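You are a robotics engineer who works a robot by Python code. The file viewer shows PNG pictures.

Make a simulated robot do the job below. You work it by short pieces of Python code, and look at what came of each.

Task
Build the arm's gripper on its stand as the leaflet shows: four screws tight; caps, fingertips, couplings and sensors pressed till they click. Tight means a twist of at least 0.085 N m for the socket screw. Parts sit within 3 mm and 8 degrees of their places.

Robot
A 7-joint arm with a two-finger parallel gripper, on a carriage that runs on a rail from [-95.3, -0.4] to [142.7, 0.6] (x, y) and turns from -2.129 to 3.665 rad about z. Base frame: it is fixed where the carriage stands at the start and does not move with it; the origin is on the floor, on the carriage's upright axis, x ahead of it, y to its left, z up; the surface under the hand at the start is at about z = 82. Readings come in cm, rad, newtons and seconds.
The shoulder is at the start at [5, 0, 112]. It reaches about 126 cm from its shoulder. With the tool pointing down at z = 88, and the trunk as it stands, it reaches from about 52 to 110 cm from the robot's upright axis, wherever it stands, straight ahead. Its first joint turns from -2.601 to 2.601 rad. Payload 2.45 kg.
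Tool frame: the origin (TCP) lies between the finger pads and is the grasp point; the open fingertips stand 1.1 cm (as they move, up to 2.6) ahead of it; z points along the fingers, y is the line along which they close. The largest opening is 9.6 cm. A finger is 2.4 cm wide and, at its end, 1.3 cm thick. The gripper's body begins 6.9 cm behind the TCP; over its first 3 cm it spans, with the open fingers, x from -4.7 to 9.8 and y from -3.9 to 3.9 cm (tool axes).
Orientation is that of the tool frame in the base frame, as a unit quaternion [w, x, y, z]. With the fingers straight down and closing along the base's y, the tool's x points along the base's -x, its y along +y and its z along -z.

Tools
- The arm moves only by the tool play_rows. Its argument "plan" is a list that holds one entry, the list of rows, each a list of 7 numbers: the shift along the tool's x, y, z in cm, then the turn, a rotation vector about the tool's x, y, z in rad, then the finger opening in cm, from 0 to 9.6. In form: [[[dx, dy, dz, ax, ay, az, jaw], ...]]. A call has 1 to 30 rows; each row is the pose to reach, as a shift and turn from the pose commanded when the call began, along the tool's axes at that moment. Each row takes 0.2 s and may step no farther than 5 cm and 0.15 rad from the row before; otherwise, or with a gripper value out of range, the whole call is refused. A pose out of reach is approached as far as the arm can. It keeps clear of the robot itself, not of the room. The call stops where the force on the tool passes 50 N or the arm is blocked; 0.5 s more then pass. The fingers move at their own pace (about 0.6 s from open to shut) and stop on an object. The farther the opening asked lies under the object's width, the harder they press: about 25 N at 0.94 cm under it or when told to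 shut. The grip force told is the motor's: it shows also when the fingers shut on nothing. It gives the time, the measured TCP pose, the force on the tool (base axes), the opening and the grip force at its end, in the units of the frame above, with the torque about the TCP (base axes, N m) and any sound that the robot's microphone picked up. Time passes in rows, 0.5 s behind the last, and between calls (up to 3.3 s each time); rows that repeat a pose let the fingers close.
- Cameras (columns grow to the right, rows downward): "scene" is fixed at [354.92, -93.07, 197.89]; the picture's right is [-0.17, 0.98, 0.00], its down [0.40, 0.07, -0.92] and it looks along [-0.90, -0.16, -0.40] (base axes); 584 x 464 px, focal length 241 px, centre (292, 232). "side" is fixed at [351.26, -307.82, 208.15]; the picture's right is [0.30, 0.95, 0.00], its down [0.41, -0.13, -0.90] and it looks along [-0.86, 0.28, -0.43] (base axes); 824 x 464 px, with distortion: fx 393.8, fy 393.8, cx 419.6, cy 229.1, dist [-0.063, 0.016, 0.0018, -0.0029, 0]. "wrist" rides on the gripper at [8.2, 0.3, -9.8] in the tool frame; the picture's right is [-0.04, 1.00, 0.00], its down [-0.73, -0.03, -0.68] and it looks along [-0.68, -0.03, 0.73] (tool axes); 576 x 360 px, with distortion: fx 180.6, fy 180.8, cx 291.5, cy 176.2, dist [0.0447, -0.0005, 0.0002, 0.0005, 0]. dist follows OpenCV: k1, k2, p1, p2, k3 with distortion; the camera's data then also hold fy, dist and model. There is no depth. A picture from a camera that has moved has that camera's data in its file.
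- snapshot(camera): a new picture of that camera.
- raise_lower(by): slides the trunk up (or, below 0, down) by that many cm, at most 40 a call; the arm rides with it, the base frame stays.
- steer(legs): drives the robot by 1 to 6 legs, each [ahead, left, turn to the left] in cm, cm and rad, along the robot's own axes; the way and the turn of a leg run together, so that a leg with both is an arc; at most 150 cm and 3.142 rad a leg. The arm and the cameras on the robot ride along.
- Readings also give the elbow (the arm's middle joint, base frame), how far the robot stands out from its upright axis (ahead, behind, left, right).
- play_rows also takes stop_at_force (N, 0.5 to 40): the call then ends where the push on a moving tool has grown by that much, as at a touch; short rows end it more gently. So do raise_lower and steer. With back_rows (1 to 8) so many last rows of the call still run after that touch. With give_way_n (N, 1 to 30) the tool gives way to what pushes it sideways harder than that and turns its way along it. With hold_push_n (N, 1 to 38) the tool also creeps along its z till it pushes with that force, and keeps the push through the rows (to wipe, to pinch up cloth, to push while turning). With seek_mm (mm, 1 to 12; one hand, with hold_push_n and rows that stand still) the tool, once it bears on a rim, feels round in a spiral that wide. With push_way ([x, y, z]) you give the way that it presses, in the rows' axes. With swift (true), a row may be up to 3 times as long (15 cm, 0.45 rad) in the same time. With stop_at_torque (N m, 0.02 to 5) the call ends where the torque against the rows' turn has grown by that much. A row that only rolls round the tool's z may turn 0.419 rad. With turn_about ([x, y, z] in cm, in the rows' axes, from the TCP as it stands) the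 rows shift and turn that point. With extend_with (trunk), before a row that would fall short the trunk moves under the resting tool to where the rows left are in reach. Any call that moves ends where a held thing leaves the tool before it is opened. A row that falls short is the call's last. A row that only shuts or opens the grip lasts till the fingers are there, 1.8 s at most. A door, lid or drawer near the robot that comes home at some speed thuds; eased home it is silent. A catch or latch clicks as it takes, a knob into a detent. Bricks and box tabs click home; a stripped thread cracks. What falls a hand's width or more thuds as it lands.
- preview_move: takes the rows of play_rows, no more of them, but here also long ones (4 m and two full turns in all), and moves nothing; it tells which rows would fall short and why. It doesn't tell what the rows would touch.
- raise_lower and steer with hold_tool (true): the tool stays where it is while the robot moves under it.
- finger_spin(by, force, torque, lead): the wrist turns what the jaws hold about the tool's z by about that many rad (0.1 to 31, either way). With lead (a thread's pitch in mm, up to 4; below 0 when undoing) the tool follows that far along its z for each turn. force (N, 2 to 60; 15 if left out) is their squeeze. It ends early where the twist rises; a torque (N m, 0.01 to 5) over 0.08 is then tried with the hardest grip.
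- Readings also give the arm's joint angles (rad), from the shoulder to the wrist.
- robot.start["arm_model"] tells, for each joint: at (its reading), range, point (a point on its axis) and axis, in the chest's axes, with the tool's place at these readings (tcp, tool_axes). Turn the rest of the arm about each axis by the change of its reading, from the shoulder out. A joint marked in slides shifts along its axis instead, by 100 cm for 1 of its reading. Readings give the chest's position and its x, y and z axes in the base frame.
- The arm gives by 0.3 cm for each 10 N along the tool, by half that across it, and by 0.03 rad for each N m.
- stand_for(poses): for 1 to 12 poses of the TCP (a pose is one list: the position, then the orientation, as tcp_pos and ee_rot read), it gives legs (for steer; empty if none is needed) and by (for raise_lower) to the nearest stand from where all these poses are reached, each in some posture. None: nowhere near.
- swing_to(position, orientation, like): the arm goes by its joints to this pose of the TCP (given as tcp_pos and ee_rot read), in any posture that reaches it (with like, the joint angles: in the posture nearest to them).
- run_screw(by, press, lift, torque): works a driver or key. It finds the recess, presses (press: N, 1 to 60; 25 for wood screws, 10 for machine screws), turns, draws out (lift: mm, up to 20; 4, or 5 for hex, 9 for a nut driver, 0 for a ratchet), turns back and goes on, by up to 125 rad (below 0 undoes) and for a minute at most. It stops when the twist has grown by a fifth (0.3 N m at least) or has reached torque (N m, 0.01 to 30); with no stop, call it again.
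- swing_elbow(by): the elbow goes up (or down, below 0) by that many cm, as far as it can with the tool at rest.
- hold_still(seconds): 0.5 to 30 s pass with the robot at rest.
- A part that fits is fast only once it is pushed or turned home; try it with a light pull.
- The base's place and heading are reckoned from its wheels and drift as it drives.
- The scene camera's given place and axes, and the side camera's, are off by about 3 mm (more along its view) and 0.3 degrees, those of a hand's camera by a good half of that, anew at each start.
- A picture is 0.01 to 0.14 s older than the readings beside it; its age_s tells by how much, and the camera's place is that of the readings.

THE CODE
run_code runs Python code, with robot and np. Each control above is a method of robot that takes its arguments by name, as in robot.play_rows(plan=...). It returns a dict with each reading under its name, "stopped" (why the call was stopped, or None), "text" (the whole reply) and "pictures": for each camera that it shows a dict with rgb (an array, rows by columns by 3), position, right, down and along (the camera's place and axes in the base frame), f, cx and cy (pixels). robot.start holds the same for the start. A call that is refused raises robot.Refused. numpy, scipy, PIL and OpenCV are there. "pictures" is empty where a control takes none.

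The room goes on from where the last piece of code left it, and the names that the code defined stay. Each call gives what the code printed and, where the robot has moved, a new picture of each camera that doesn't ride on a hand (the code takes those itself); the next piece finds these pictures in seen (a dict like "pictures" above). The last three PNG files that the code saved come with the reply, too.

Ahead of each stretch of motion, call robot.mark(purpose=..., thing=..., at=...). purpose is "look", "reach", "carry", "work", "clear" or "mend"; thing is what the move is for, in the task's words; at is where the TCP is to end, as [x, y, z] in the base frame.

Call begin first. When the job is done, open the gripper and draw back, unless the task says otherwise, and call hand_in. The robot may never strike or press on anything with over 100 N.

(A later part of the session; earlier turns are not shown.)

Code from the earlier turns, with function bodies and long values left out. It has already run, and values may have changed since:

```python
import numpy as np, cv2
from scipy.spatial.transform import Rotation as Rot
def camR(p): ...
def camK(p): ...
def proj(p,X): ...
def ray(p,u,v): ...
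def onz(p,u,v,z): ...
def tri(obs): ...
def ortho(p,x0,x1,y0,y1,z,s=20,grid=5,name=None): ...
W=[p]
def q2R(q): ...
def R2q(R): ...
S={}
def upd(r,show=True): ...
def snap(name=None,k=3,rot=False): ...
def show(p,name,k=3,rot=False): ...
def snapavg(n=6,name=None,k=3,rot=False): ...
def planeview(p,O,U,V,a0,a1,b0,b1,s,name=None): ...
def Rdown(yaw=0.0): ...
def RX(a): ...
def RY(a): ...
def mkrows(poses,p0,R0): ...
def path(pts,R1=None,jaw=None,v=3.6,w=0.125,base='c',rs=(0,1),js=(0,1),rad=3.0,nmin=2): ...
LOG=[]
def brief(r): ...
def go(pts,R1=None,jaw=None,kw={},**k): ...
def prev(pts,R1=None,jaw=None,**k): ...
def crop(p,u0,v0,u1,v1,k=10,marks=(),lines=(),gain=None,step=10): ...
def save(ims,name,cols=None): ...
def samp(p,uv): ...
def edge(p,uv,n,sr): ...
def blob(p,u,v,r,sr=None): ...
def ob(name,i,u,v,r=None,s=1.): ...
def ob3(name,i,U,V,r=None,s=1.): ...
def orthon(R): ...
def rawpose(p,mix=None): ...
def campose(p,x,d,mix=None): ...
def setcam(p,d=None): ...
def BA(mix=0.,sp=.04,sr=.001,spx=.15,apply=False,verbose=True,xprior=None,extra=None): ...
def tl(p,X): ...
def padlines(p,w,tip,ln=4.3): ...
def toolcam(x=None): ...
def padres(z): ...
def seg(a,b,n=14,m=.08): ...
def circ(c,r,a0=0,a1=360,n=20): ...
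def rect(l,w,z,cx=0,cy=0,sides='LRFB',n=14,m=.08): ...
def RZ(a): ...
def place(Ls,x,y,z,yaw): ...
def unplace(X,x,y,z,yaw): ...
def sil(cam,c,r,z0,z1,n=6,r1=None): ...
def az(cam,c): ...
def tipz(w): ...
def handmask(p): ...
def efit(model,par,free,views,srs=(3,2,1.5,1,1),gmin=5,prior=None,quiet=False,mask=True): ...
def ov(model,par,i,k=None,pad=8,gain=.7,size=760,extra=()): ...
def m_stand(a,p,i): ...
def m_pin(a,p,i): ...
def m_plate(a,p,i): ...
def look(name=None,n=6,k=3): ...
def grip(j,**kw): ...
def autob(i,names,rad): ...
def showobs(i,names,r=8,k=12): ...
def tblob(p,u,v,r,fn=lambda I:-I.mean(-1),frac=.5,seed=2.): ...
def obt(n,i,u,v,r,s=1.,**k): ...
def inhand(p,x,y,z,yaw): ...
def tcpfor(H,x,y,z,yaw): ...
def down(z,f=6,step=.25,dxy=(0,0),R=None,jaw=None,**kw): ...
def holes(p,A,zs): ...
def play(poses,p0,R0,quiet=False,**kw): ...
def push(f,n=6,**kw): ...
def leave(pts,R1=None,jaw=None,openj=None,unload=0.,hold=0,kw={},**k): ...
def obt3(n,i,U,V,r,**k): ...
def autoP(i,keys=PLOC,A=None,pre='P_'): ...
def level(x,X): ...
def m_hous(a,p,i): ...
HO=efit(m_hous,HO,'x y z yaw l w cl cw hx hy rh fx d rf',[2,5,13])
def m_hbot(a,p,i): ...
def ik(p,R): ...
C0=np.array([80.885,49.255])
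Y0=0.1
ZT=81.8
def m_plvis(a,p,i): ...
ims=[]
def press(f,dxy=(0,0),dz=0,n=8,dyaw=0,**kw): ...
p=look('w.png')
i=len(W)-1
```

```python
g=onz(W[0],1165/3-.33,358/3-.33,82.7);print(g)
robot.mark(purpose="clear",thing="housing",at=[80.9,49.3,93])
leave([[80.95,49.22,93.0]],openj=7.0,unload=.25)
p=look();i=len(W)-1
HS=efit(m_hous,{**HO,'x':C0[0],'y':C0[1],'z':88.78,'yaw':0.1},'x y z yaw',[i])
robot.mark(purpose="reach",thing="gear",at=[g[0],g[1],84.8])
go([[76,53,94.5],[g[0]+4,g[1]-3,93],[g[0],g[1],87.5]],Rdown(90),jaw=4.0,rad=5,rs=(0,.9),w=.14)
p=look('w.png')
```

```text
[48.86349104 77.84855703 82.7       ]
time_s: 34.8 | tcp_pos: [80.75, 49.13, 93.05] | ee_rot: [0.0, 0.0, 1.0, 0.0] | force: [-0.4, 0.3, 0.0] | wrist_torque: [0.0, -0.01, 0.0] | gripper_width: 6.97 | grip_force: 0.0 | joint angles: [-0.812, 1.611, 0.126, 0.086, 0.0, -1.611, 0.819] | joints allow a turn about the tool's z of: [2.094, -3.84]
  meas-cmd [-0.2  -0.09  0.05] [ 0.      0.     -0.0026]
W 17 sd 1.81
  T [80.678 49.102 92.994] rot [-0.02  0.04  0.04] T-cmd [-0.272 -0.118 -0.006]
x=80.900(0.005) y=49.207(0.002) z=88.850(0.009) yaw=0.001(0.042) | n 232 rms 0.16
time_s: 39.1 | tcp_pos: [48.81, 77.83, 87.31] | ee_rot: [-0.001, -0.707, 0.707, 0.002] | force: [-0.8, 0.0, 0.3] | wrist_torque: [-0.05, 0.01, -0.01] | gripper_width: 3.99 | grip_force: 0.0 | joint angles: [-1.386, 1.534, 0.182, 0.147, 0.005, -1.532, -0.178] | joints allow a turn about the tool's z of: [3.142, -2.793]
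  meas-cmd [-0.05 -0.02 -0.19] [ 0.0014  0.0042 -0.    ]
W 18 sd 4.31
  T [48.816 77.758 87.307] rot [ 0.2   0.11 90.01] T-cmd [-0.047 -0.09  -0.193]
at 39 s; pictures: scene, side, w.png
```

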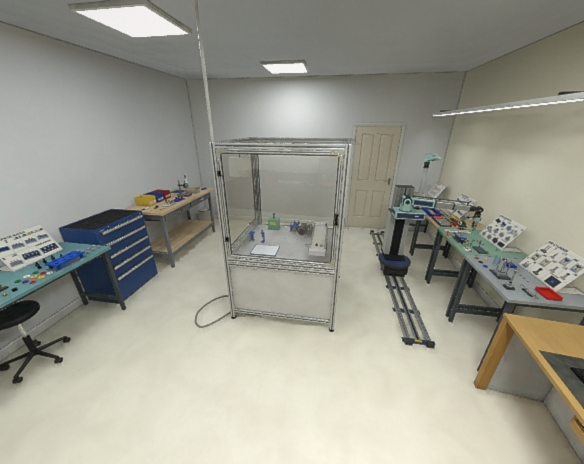

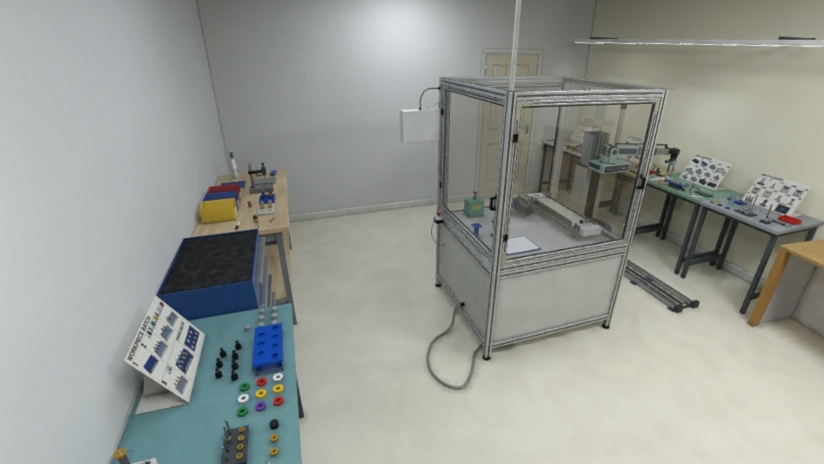

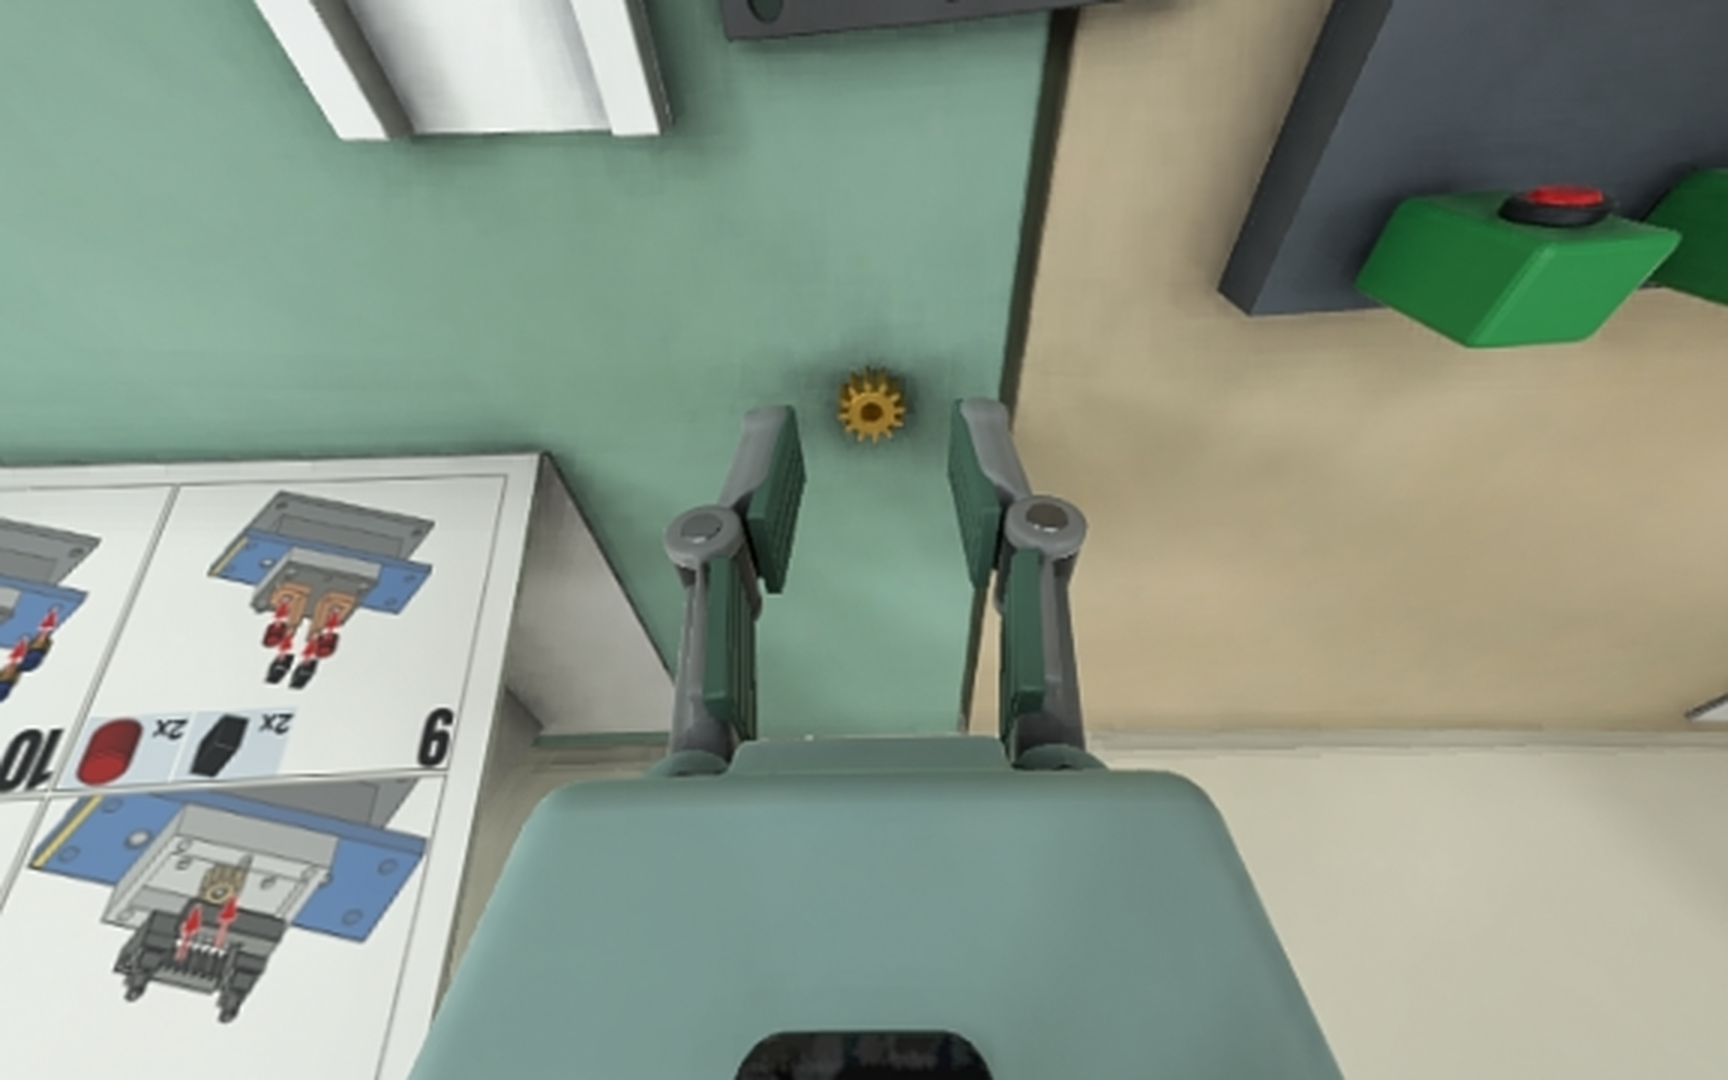

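```python
p=W[18]
def gear_outline(rt,rr,n=12):
    L=[]
    for k in range(n):
        for s in(-1,1): L.append(seg([rr+.08,s*.105,0],[rt-.02,s*.045,0],3,0)@RZ(360/n*k).T)
    return L
def m_gear(a,p,i): return place(gear_outline(1.05,.71)+[circ([0,0,0],a['rh'])],a['x'],a['y'],a['z'],a['yaw'])
c,r_=tblob(p,290,137,3.5);g=onz(p,*c,82.85);print(c,r_,g)
def phase(p,c,r0=.82,r1=1.0,arc=(0,360)):
    th=np.radians(np.arange(*arc,1.));I=0
    for r_ in np.linspace(r0,r1,4):
        v=samp(p,proj(p,np.array(c)+r_*np.c_[np.cos(th),np.sin(th),0*th]));I=I+v[:,0]-.3*v[:,1]-.7*v[:,2]
    I=I-I.mean();F=(I*np.exp(12j*th)).mean();return np.degrees(np.angle(F))/12,abs(F)
print(phase(p,g),[ (n,round(abs((lambda th:(samp(p,proj(p,g+.9*np.c_[np.cos(th),np.sin(th),0*th]))[:,0]*np.exp(1j*n*th)).mean())(np.radians(np.arange(360)))),1)) for n in range(9,16)])
q=toolcam()
save([ortho(p,g[0]-1.8,g[0]+1.8,g[1]-1.8,g[1]+1.8,82.85,s=200,grid=1),crop(p,240,120,340,200,9,lines=[proj(q,[[1.22,s*2.02,t],[-1.22,s*2.02,t],[-1.22,s*2.2,t-4.19]]) for s in(-1,1) for t in [tipz(3.99)]],gain=.7)],'a.png')
print(tipz(3.99),tri([(p,*c),(W[0],*tblob(W[0],388.3,120,1.5)[0])]))
```

```text
[289.99058485 137.01916261] 3.3504323720902414 [48.94179    77.91574153 82.85      ]
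(np.float64(5.1817631500083765), np.float64(16.788451102615063)) [(9, np.float64(0.7)), (10, np.float64(1.9)), (11, np.float64(4.8)), (12, np.float64(15.2)), (13, np.float64(2.6)), (14, np.float64(0.7)), (15, np.float64(0.5))]
2.5174458544078484 (array([48.94180529, 77.88554962, 82.96292326]), [[-0.02, 0.36], [-0.18, -0.05]])
at 39 s; pictures: a.png
```

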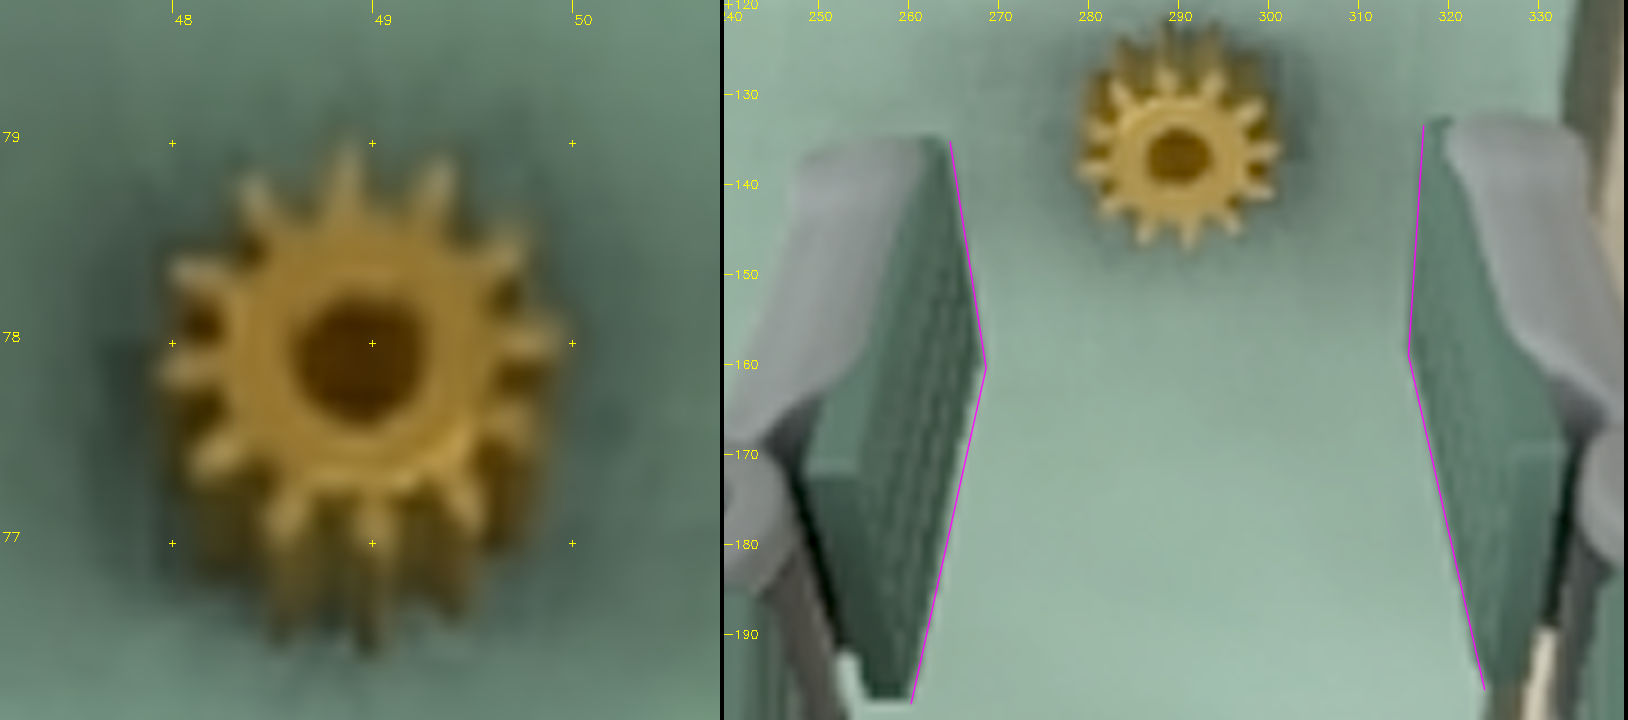

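```python
def anchor(k=.5):
    S['cp']=S['cp']+k*(S['p']-S['cp']); S['cR']=Rot.from_rotvec(k*Rot.from_matrix(S['R']@S['cR'].T).as_rotvec()).as_matrix()@S['cR']
_d=np.mean([W[i]['T']-W[i]['cp'] for i in (17,18)],0)
print([ (W[i]['TR'].T@(W[i]['T']-W[i]['cp'])).round(2) for i in (17,18)])
S['cp']=S['cp']+np.array([-.1,-.09,-.1])
robot.mark(purpose="reach",thing="gear",at=[48.94,77.92,84.8])
anchor(.4)
go([[48.94,77.92,86.2],[48.94,77.92,84.8]],Rdown(95.2),jaw=3.2,v=1.5,rs=(0,.7))
grip(1.0)
p=look('w.png')
c,r_=tblob(p,*proj(p,[p['T'][0],77.92,82.87]),4);g=onz(p,*c,82.87);print(c,r_,g,phase(p,g,arc=(60,300)),phase(p,g))
save([ortho(p,g[0]-2.8,g[0]+2.8,g[1]-2.8,g[1]+2.8,82.87,s=140,grid=1)],'a.png')
```

```text
[array([ 0.27, -0.12,  0.01]), array([0.09, 0.05, 0.19])]
time_s: 40.1 | tcp_pos: [49.1, 78.05, 84.88] | ee_rot: [-0.001, 0.738, -0.674, 0.0] | force: [-0.2, 0.4, 0.2] | wrist_torque: [0.01, -0.05, -0.02] | gripper_width: 3.19 | grip_force: 0.0 | joint angles: [-1.384, 1.503, 0.185, 0.148, -0.002, -1.501, -0.269] | joints allow a turn about the tool's z of: [3.142, -2.618]
  meas-cmd [0.16 0.13 0.08] [ 0.0015 -0.0013 -0.0002]
time_s: 40.9 | tcp_pos: [49.12, 78.04, 84.88] | ee_rot: [-0.001, 0.738, -0.674, 0.0] | force: [-0.8, -0.5, 0.2] | mean force: [0.1, -0.05, -0.06] | wrist_torque: [0.01, -0.03, -0.03] | gripper_width: 2.1 | grip_force: 24.9 | joint angles: [-1.384, 1.503, 0.185, 0.148, -0.002, -1.501, -0.269] | joints allow a turn about the tool's z of: [3.142, -2.618]
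  meas-cmd [0.18 0.12 0.08] [ 0.0015 -0.0013 -0.0002]
W 19 sd 4.18
  T [49.074 77.963 84.895] rot [ 0.01 -0.12 95.22] T-cmd [0.134 0.043 0.095]
[291.32982368 150.55601272] 3.347462130041766 [49.08781599 77.89710083 82.87      ] (np.float64(5.52324336036883), np.float64(12.526219308704073)) (np.float64(5.390981902258109), np.float64(12.819845400594694))
at 41 s; pictures: scene, side, w.png, a.png
```

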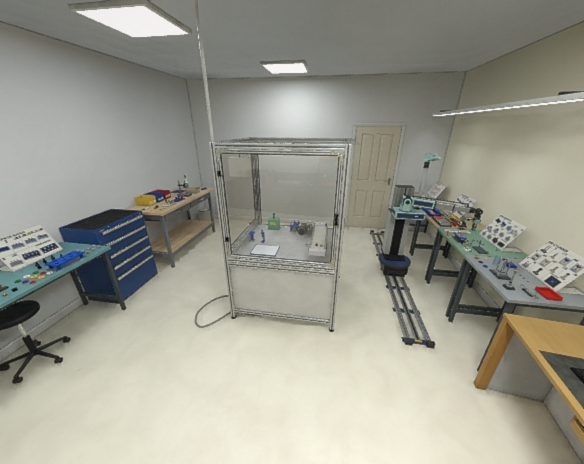

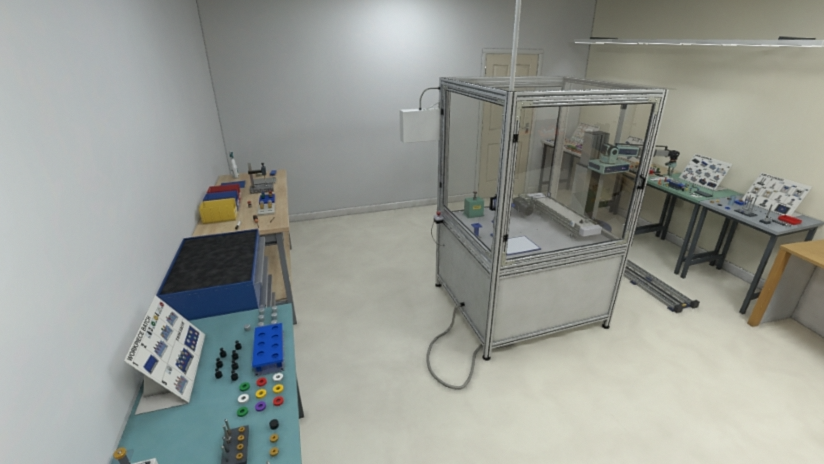

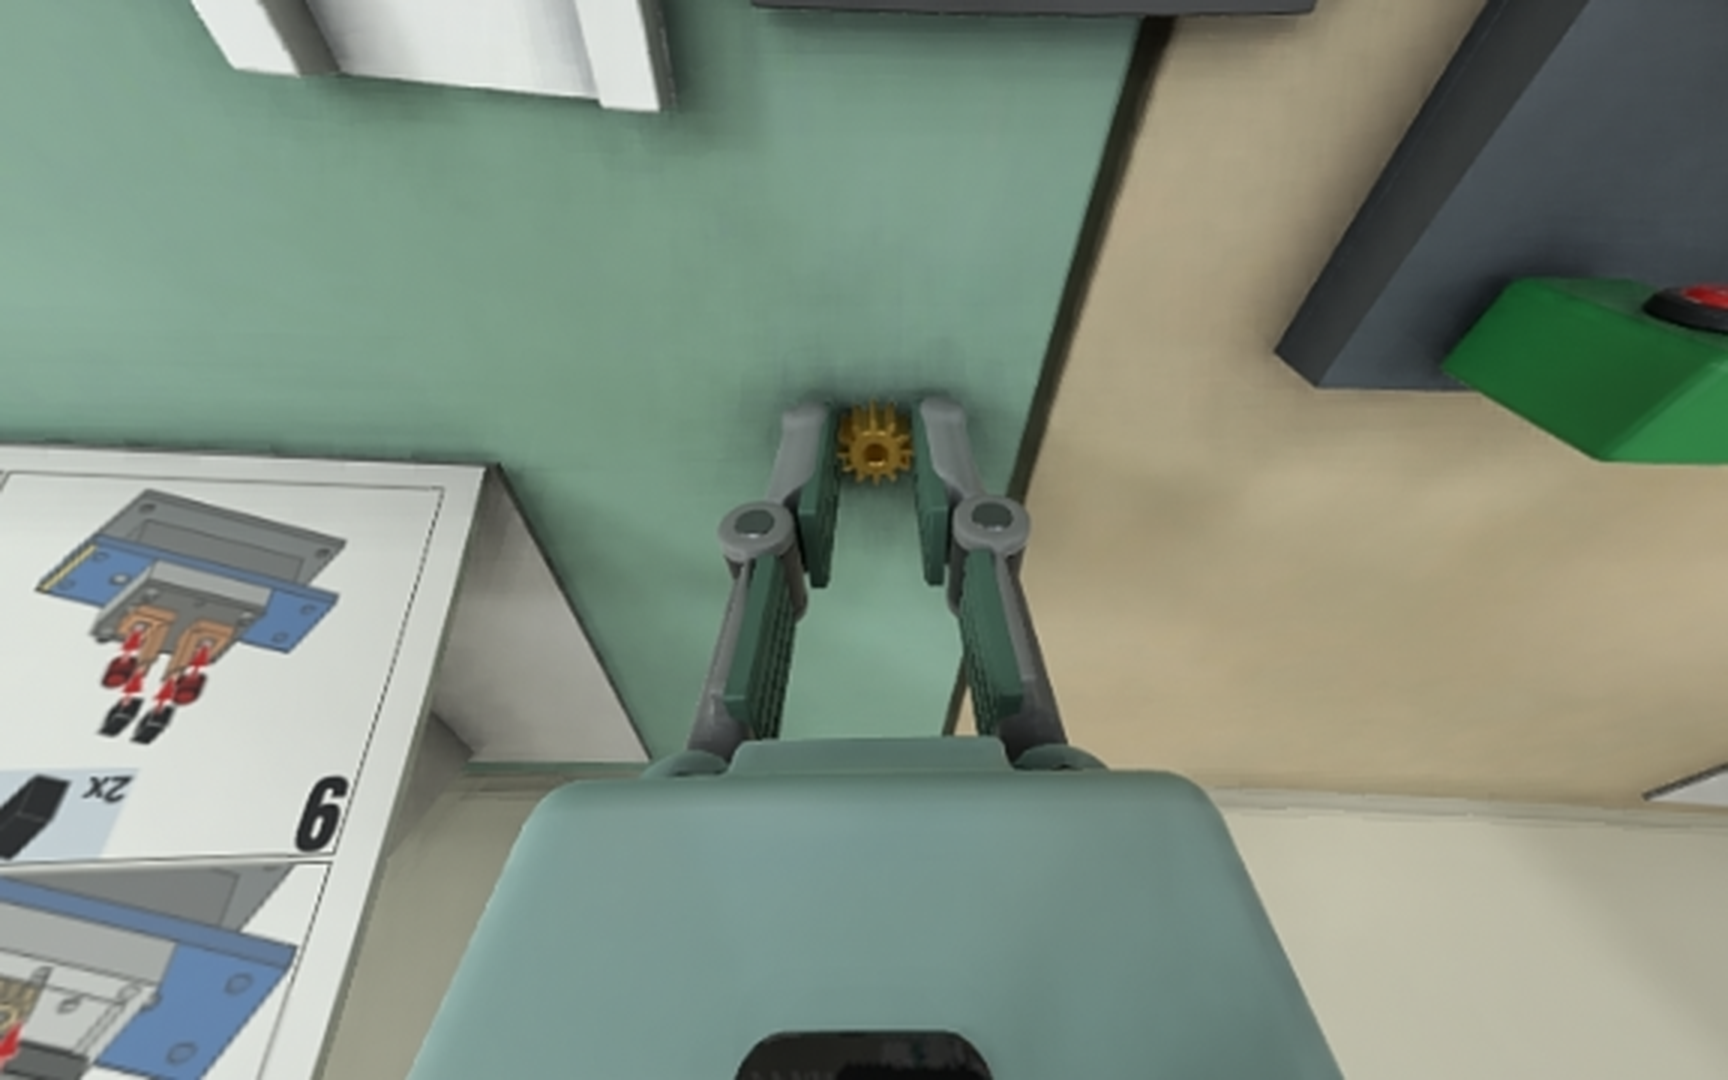

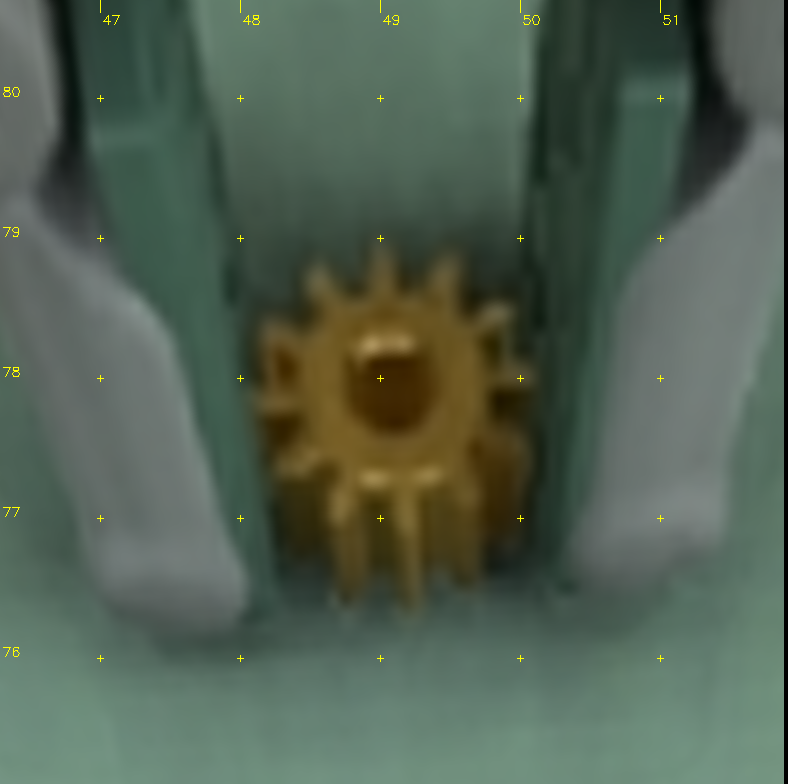

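```python
H=inhand(W[19],49.085,77.91,82.87,5.4+90);print(H[0]);H=(H[0],Rdown(0).T@RZ(.15))
t,R=tcpfor(H,80.89,49.25,90.15,90.1);print(t)
anchor(.4)
robot.mark(purpose="carry",thing="gear",at=[80.9,49.25,90.6])
go([[49.3,77.7,91],[t[0]-4,t[1]+3.5,94.5],[t[0],t[1],93.6],t],R,rs=(.2,.8),rad=4)
p=look('w.png');i=len(W)-1
HV=efit(m_hous,{**HO,'x':C0[0],'y':C0[1],'z':88.78,'yaw':0.1},'x y z yaw',[i])
gg=tl(p,H[0]);c,r_=tblob(p,*proj(p,gg),3.5);print(gg,onz(p,*c,gg[2]),phase(p,gg))
save([ov(m_hous,HV,i,size=1300)],'a.png')
```

```text
[ 0.05608892 -0.00316608  2.0253271 ]
[80.88688287 49.30609166 92.1753271 ]
time_s: 44.8 | tcp_pos: [80.83, 49.31, 92.17] | ee_rot: [0.0, 0.708, -0.706, -0.001] | force: [0.2, -0.2, -0.3] | wrist_torque: [0.0, 0.02, 0.01] | gripper_width: 2.1 | grip_force: 24.1 | joint angles: [-0.813, 1.599, 0.122, 0.091, 0.0, -1.6, -0.752] | joints allow a turn about the tool's z of: [3.665, -2.269]
  meas-cmd [-0.06  0.   -0.01] [0.0014 0.0014 0.0037]
W 20 sd 3.75
  T [80.877 49.257 92.18 ] rot [ 0.02  0.07 90.09] T-cmd [-0.01  -0.049  0.004]
x=80.975(0.003) y=49.118(0.005) z=88.805(0.009) yaw=0.006(0.056) | n 134 rms 0.17
[80.87800107 49.20016518 90.15426615] [80.87980282 49.17399618 90.15426615] (np.float64(-0.07690284049942088), np.float64(12.249329609609276))
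at 45 s; pictures: scene, side, w.png, a.png
```

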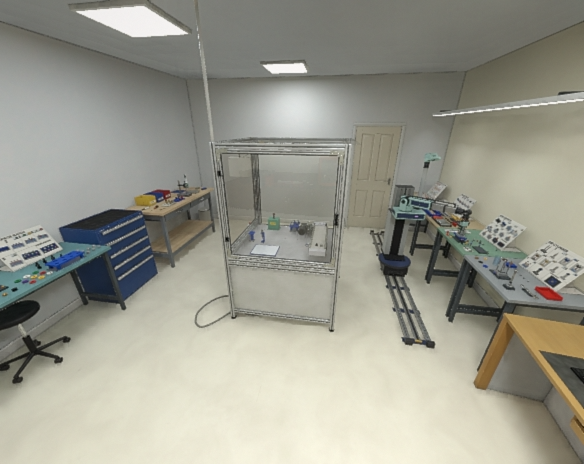

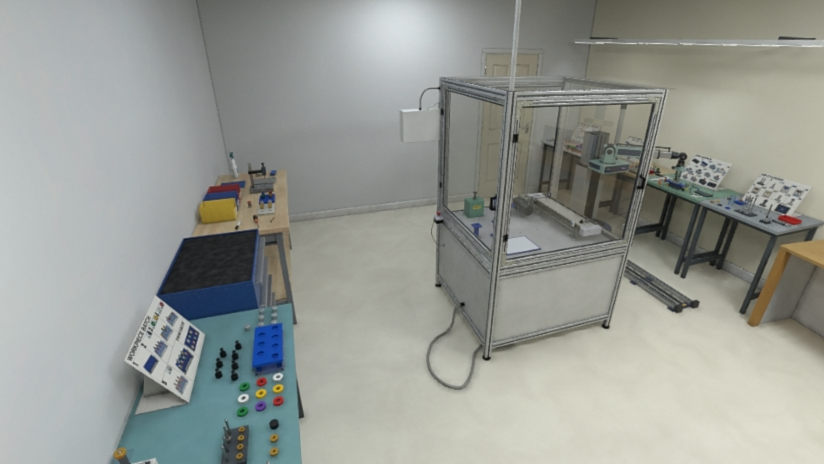

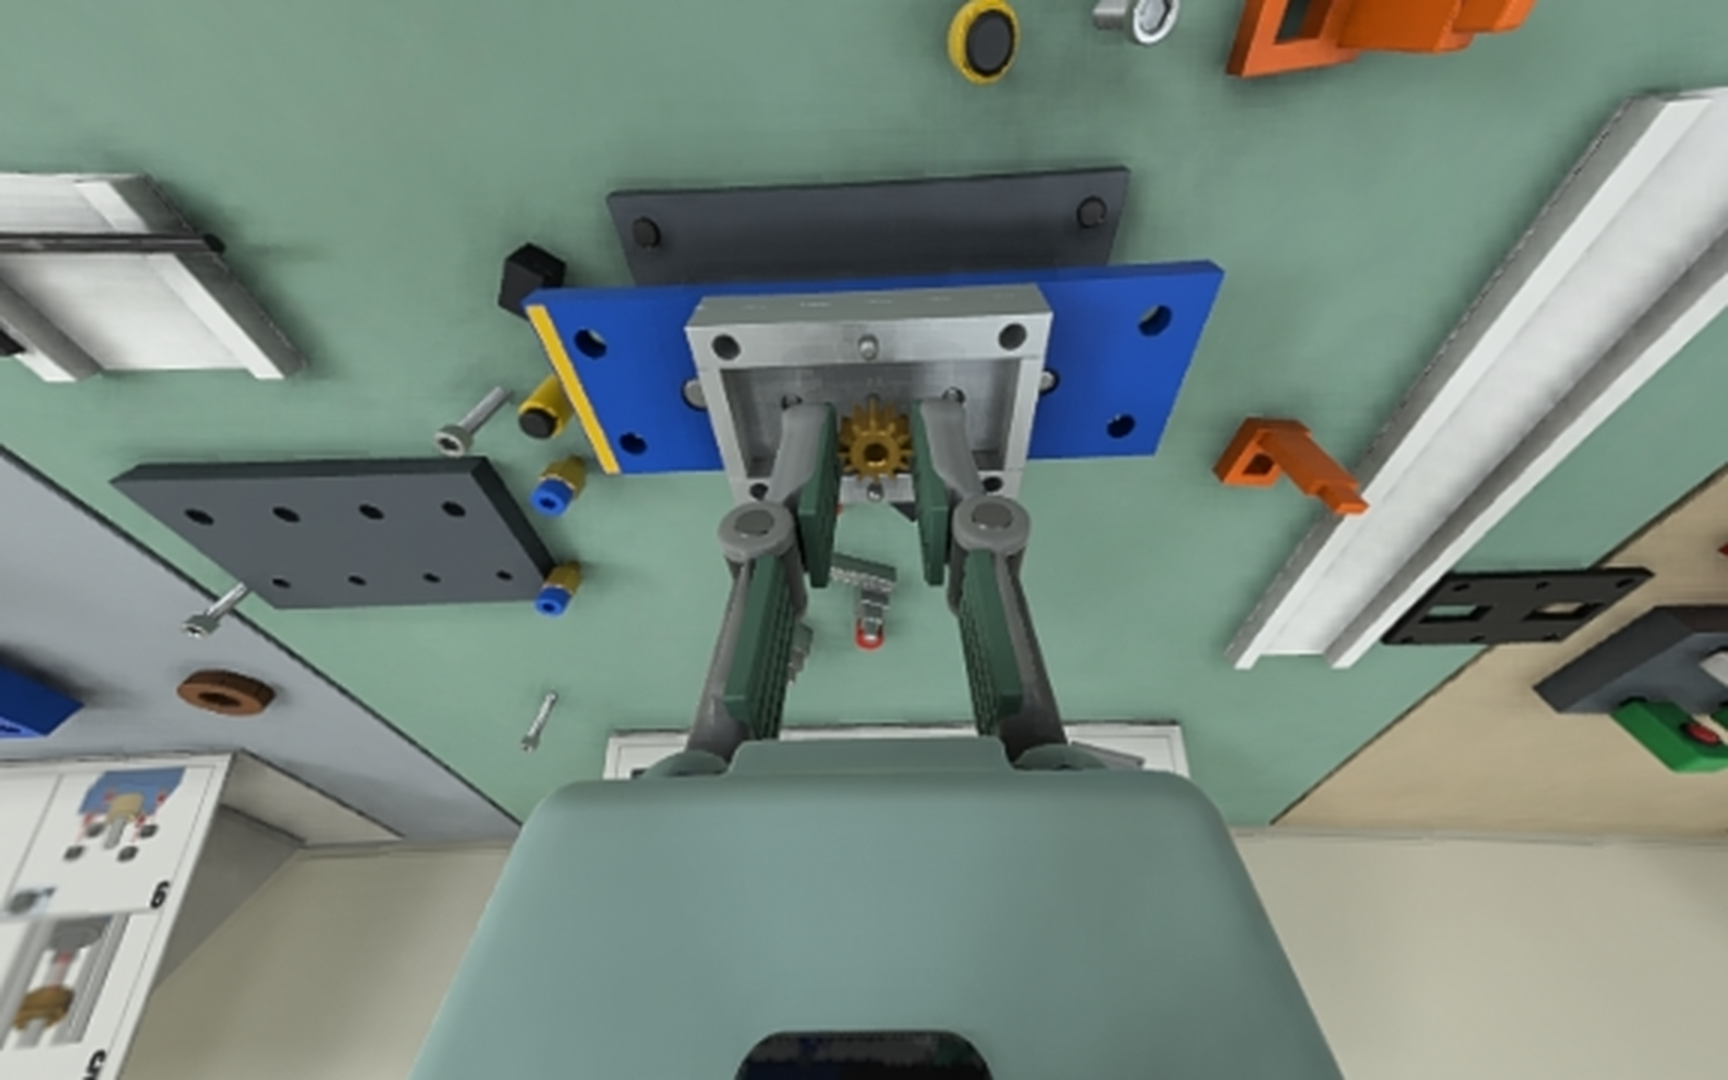

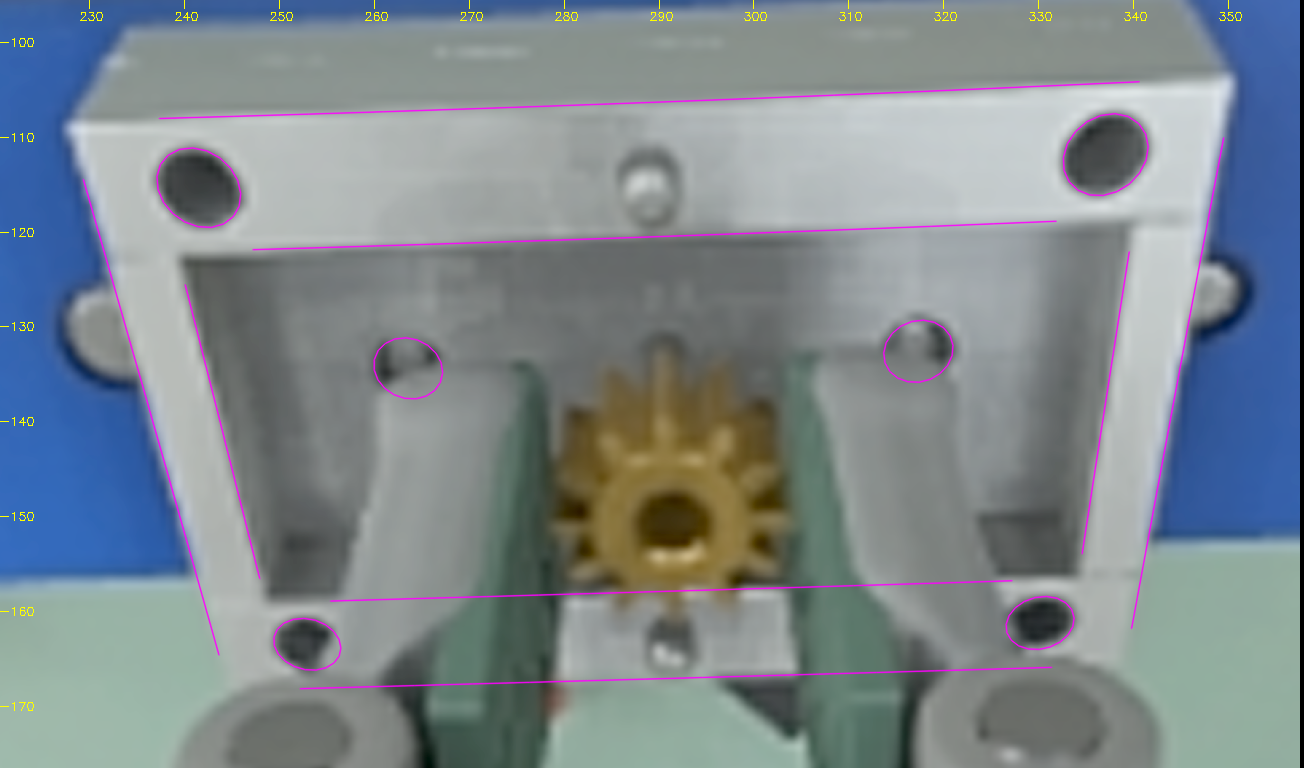

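```python
r=press(6,(.09,-.07),n=10)
p=look('w.png');i=len(W)-1
HV=efit(m_hous,{**HO,'x':C0[0],'y':C0[1]-.1,'z':88.8,'yaw':0.1,'floor':0},'x y z yaw',[i])
gg=tl(p,H[0]);print(gg,phase(p,gg))
save([crop(p,235,105,350,190,12,gain=.8)],'a.png')
```

```text
time_s: 47.0 | tcp_pos: [80.91, 49.44, 90.78] | ee_rot: [0.0, 0.708, -0.706, 0.0] | force: [0.8, 0.7, 6.7] | mean force: [0.01, 0.21, 0.72] | wrist_torque: [0.03, 0.05, 0.02] | gripper_width: 2.1 | grip_force: 24.6 | joint angles: [-0.812, 1.576, 0.122, 0.091, 0.0, -1.578, -0.754] | joints allow a turn about the tool's z of: [3.665, -2.269]
  meas-cmd [-0.07  0.2   0.18] [-0.     -0.      0.0037]
W 21 sd 3.87
  T [80.976 49.3   90.775] rot [ 0.01  0.01 90.13] T-cmd [-0.001  0.064  0.175]
x=80.968(0.003) y=49.264(0.005) z=88.834(0.008) yaw=0.149(0.056) | n 105 rms 0.16
[80.97882689 49.24379787 88.74937499] (np.float64(0.16408035071148924), np.float64(15.188969240791522))
at 47 s; pictures: scene, side, w.png, a.png
```

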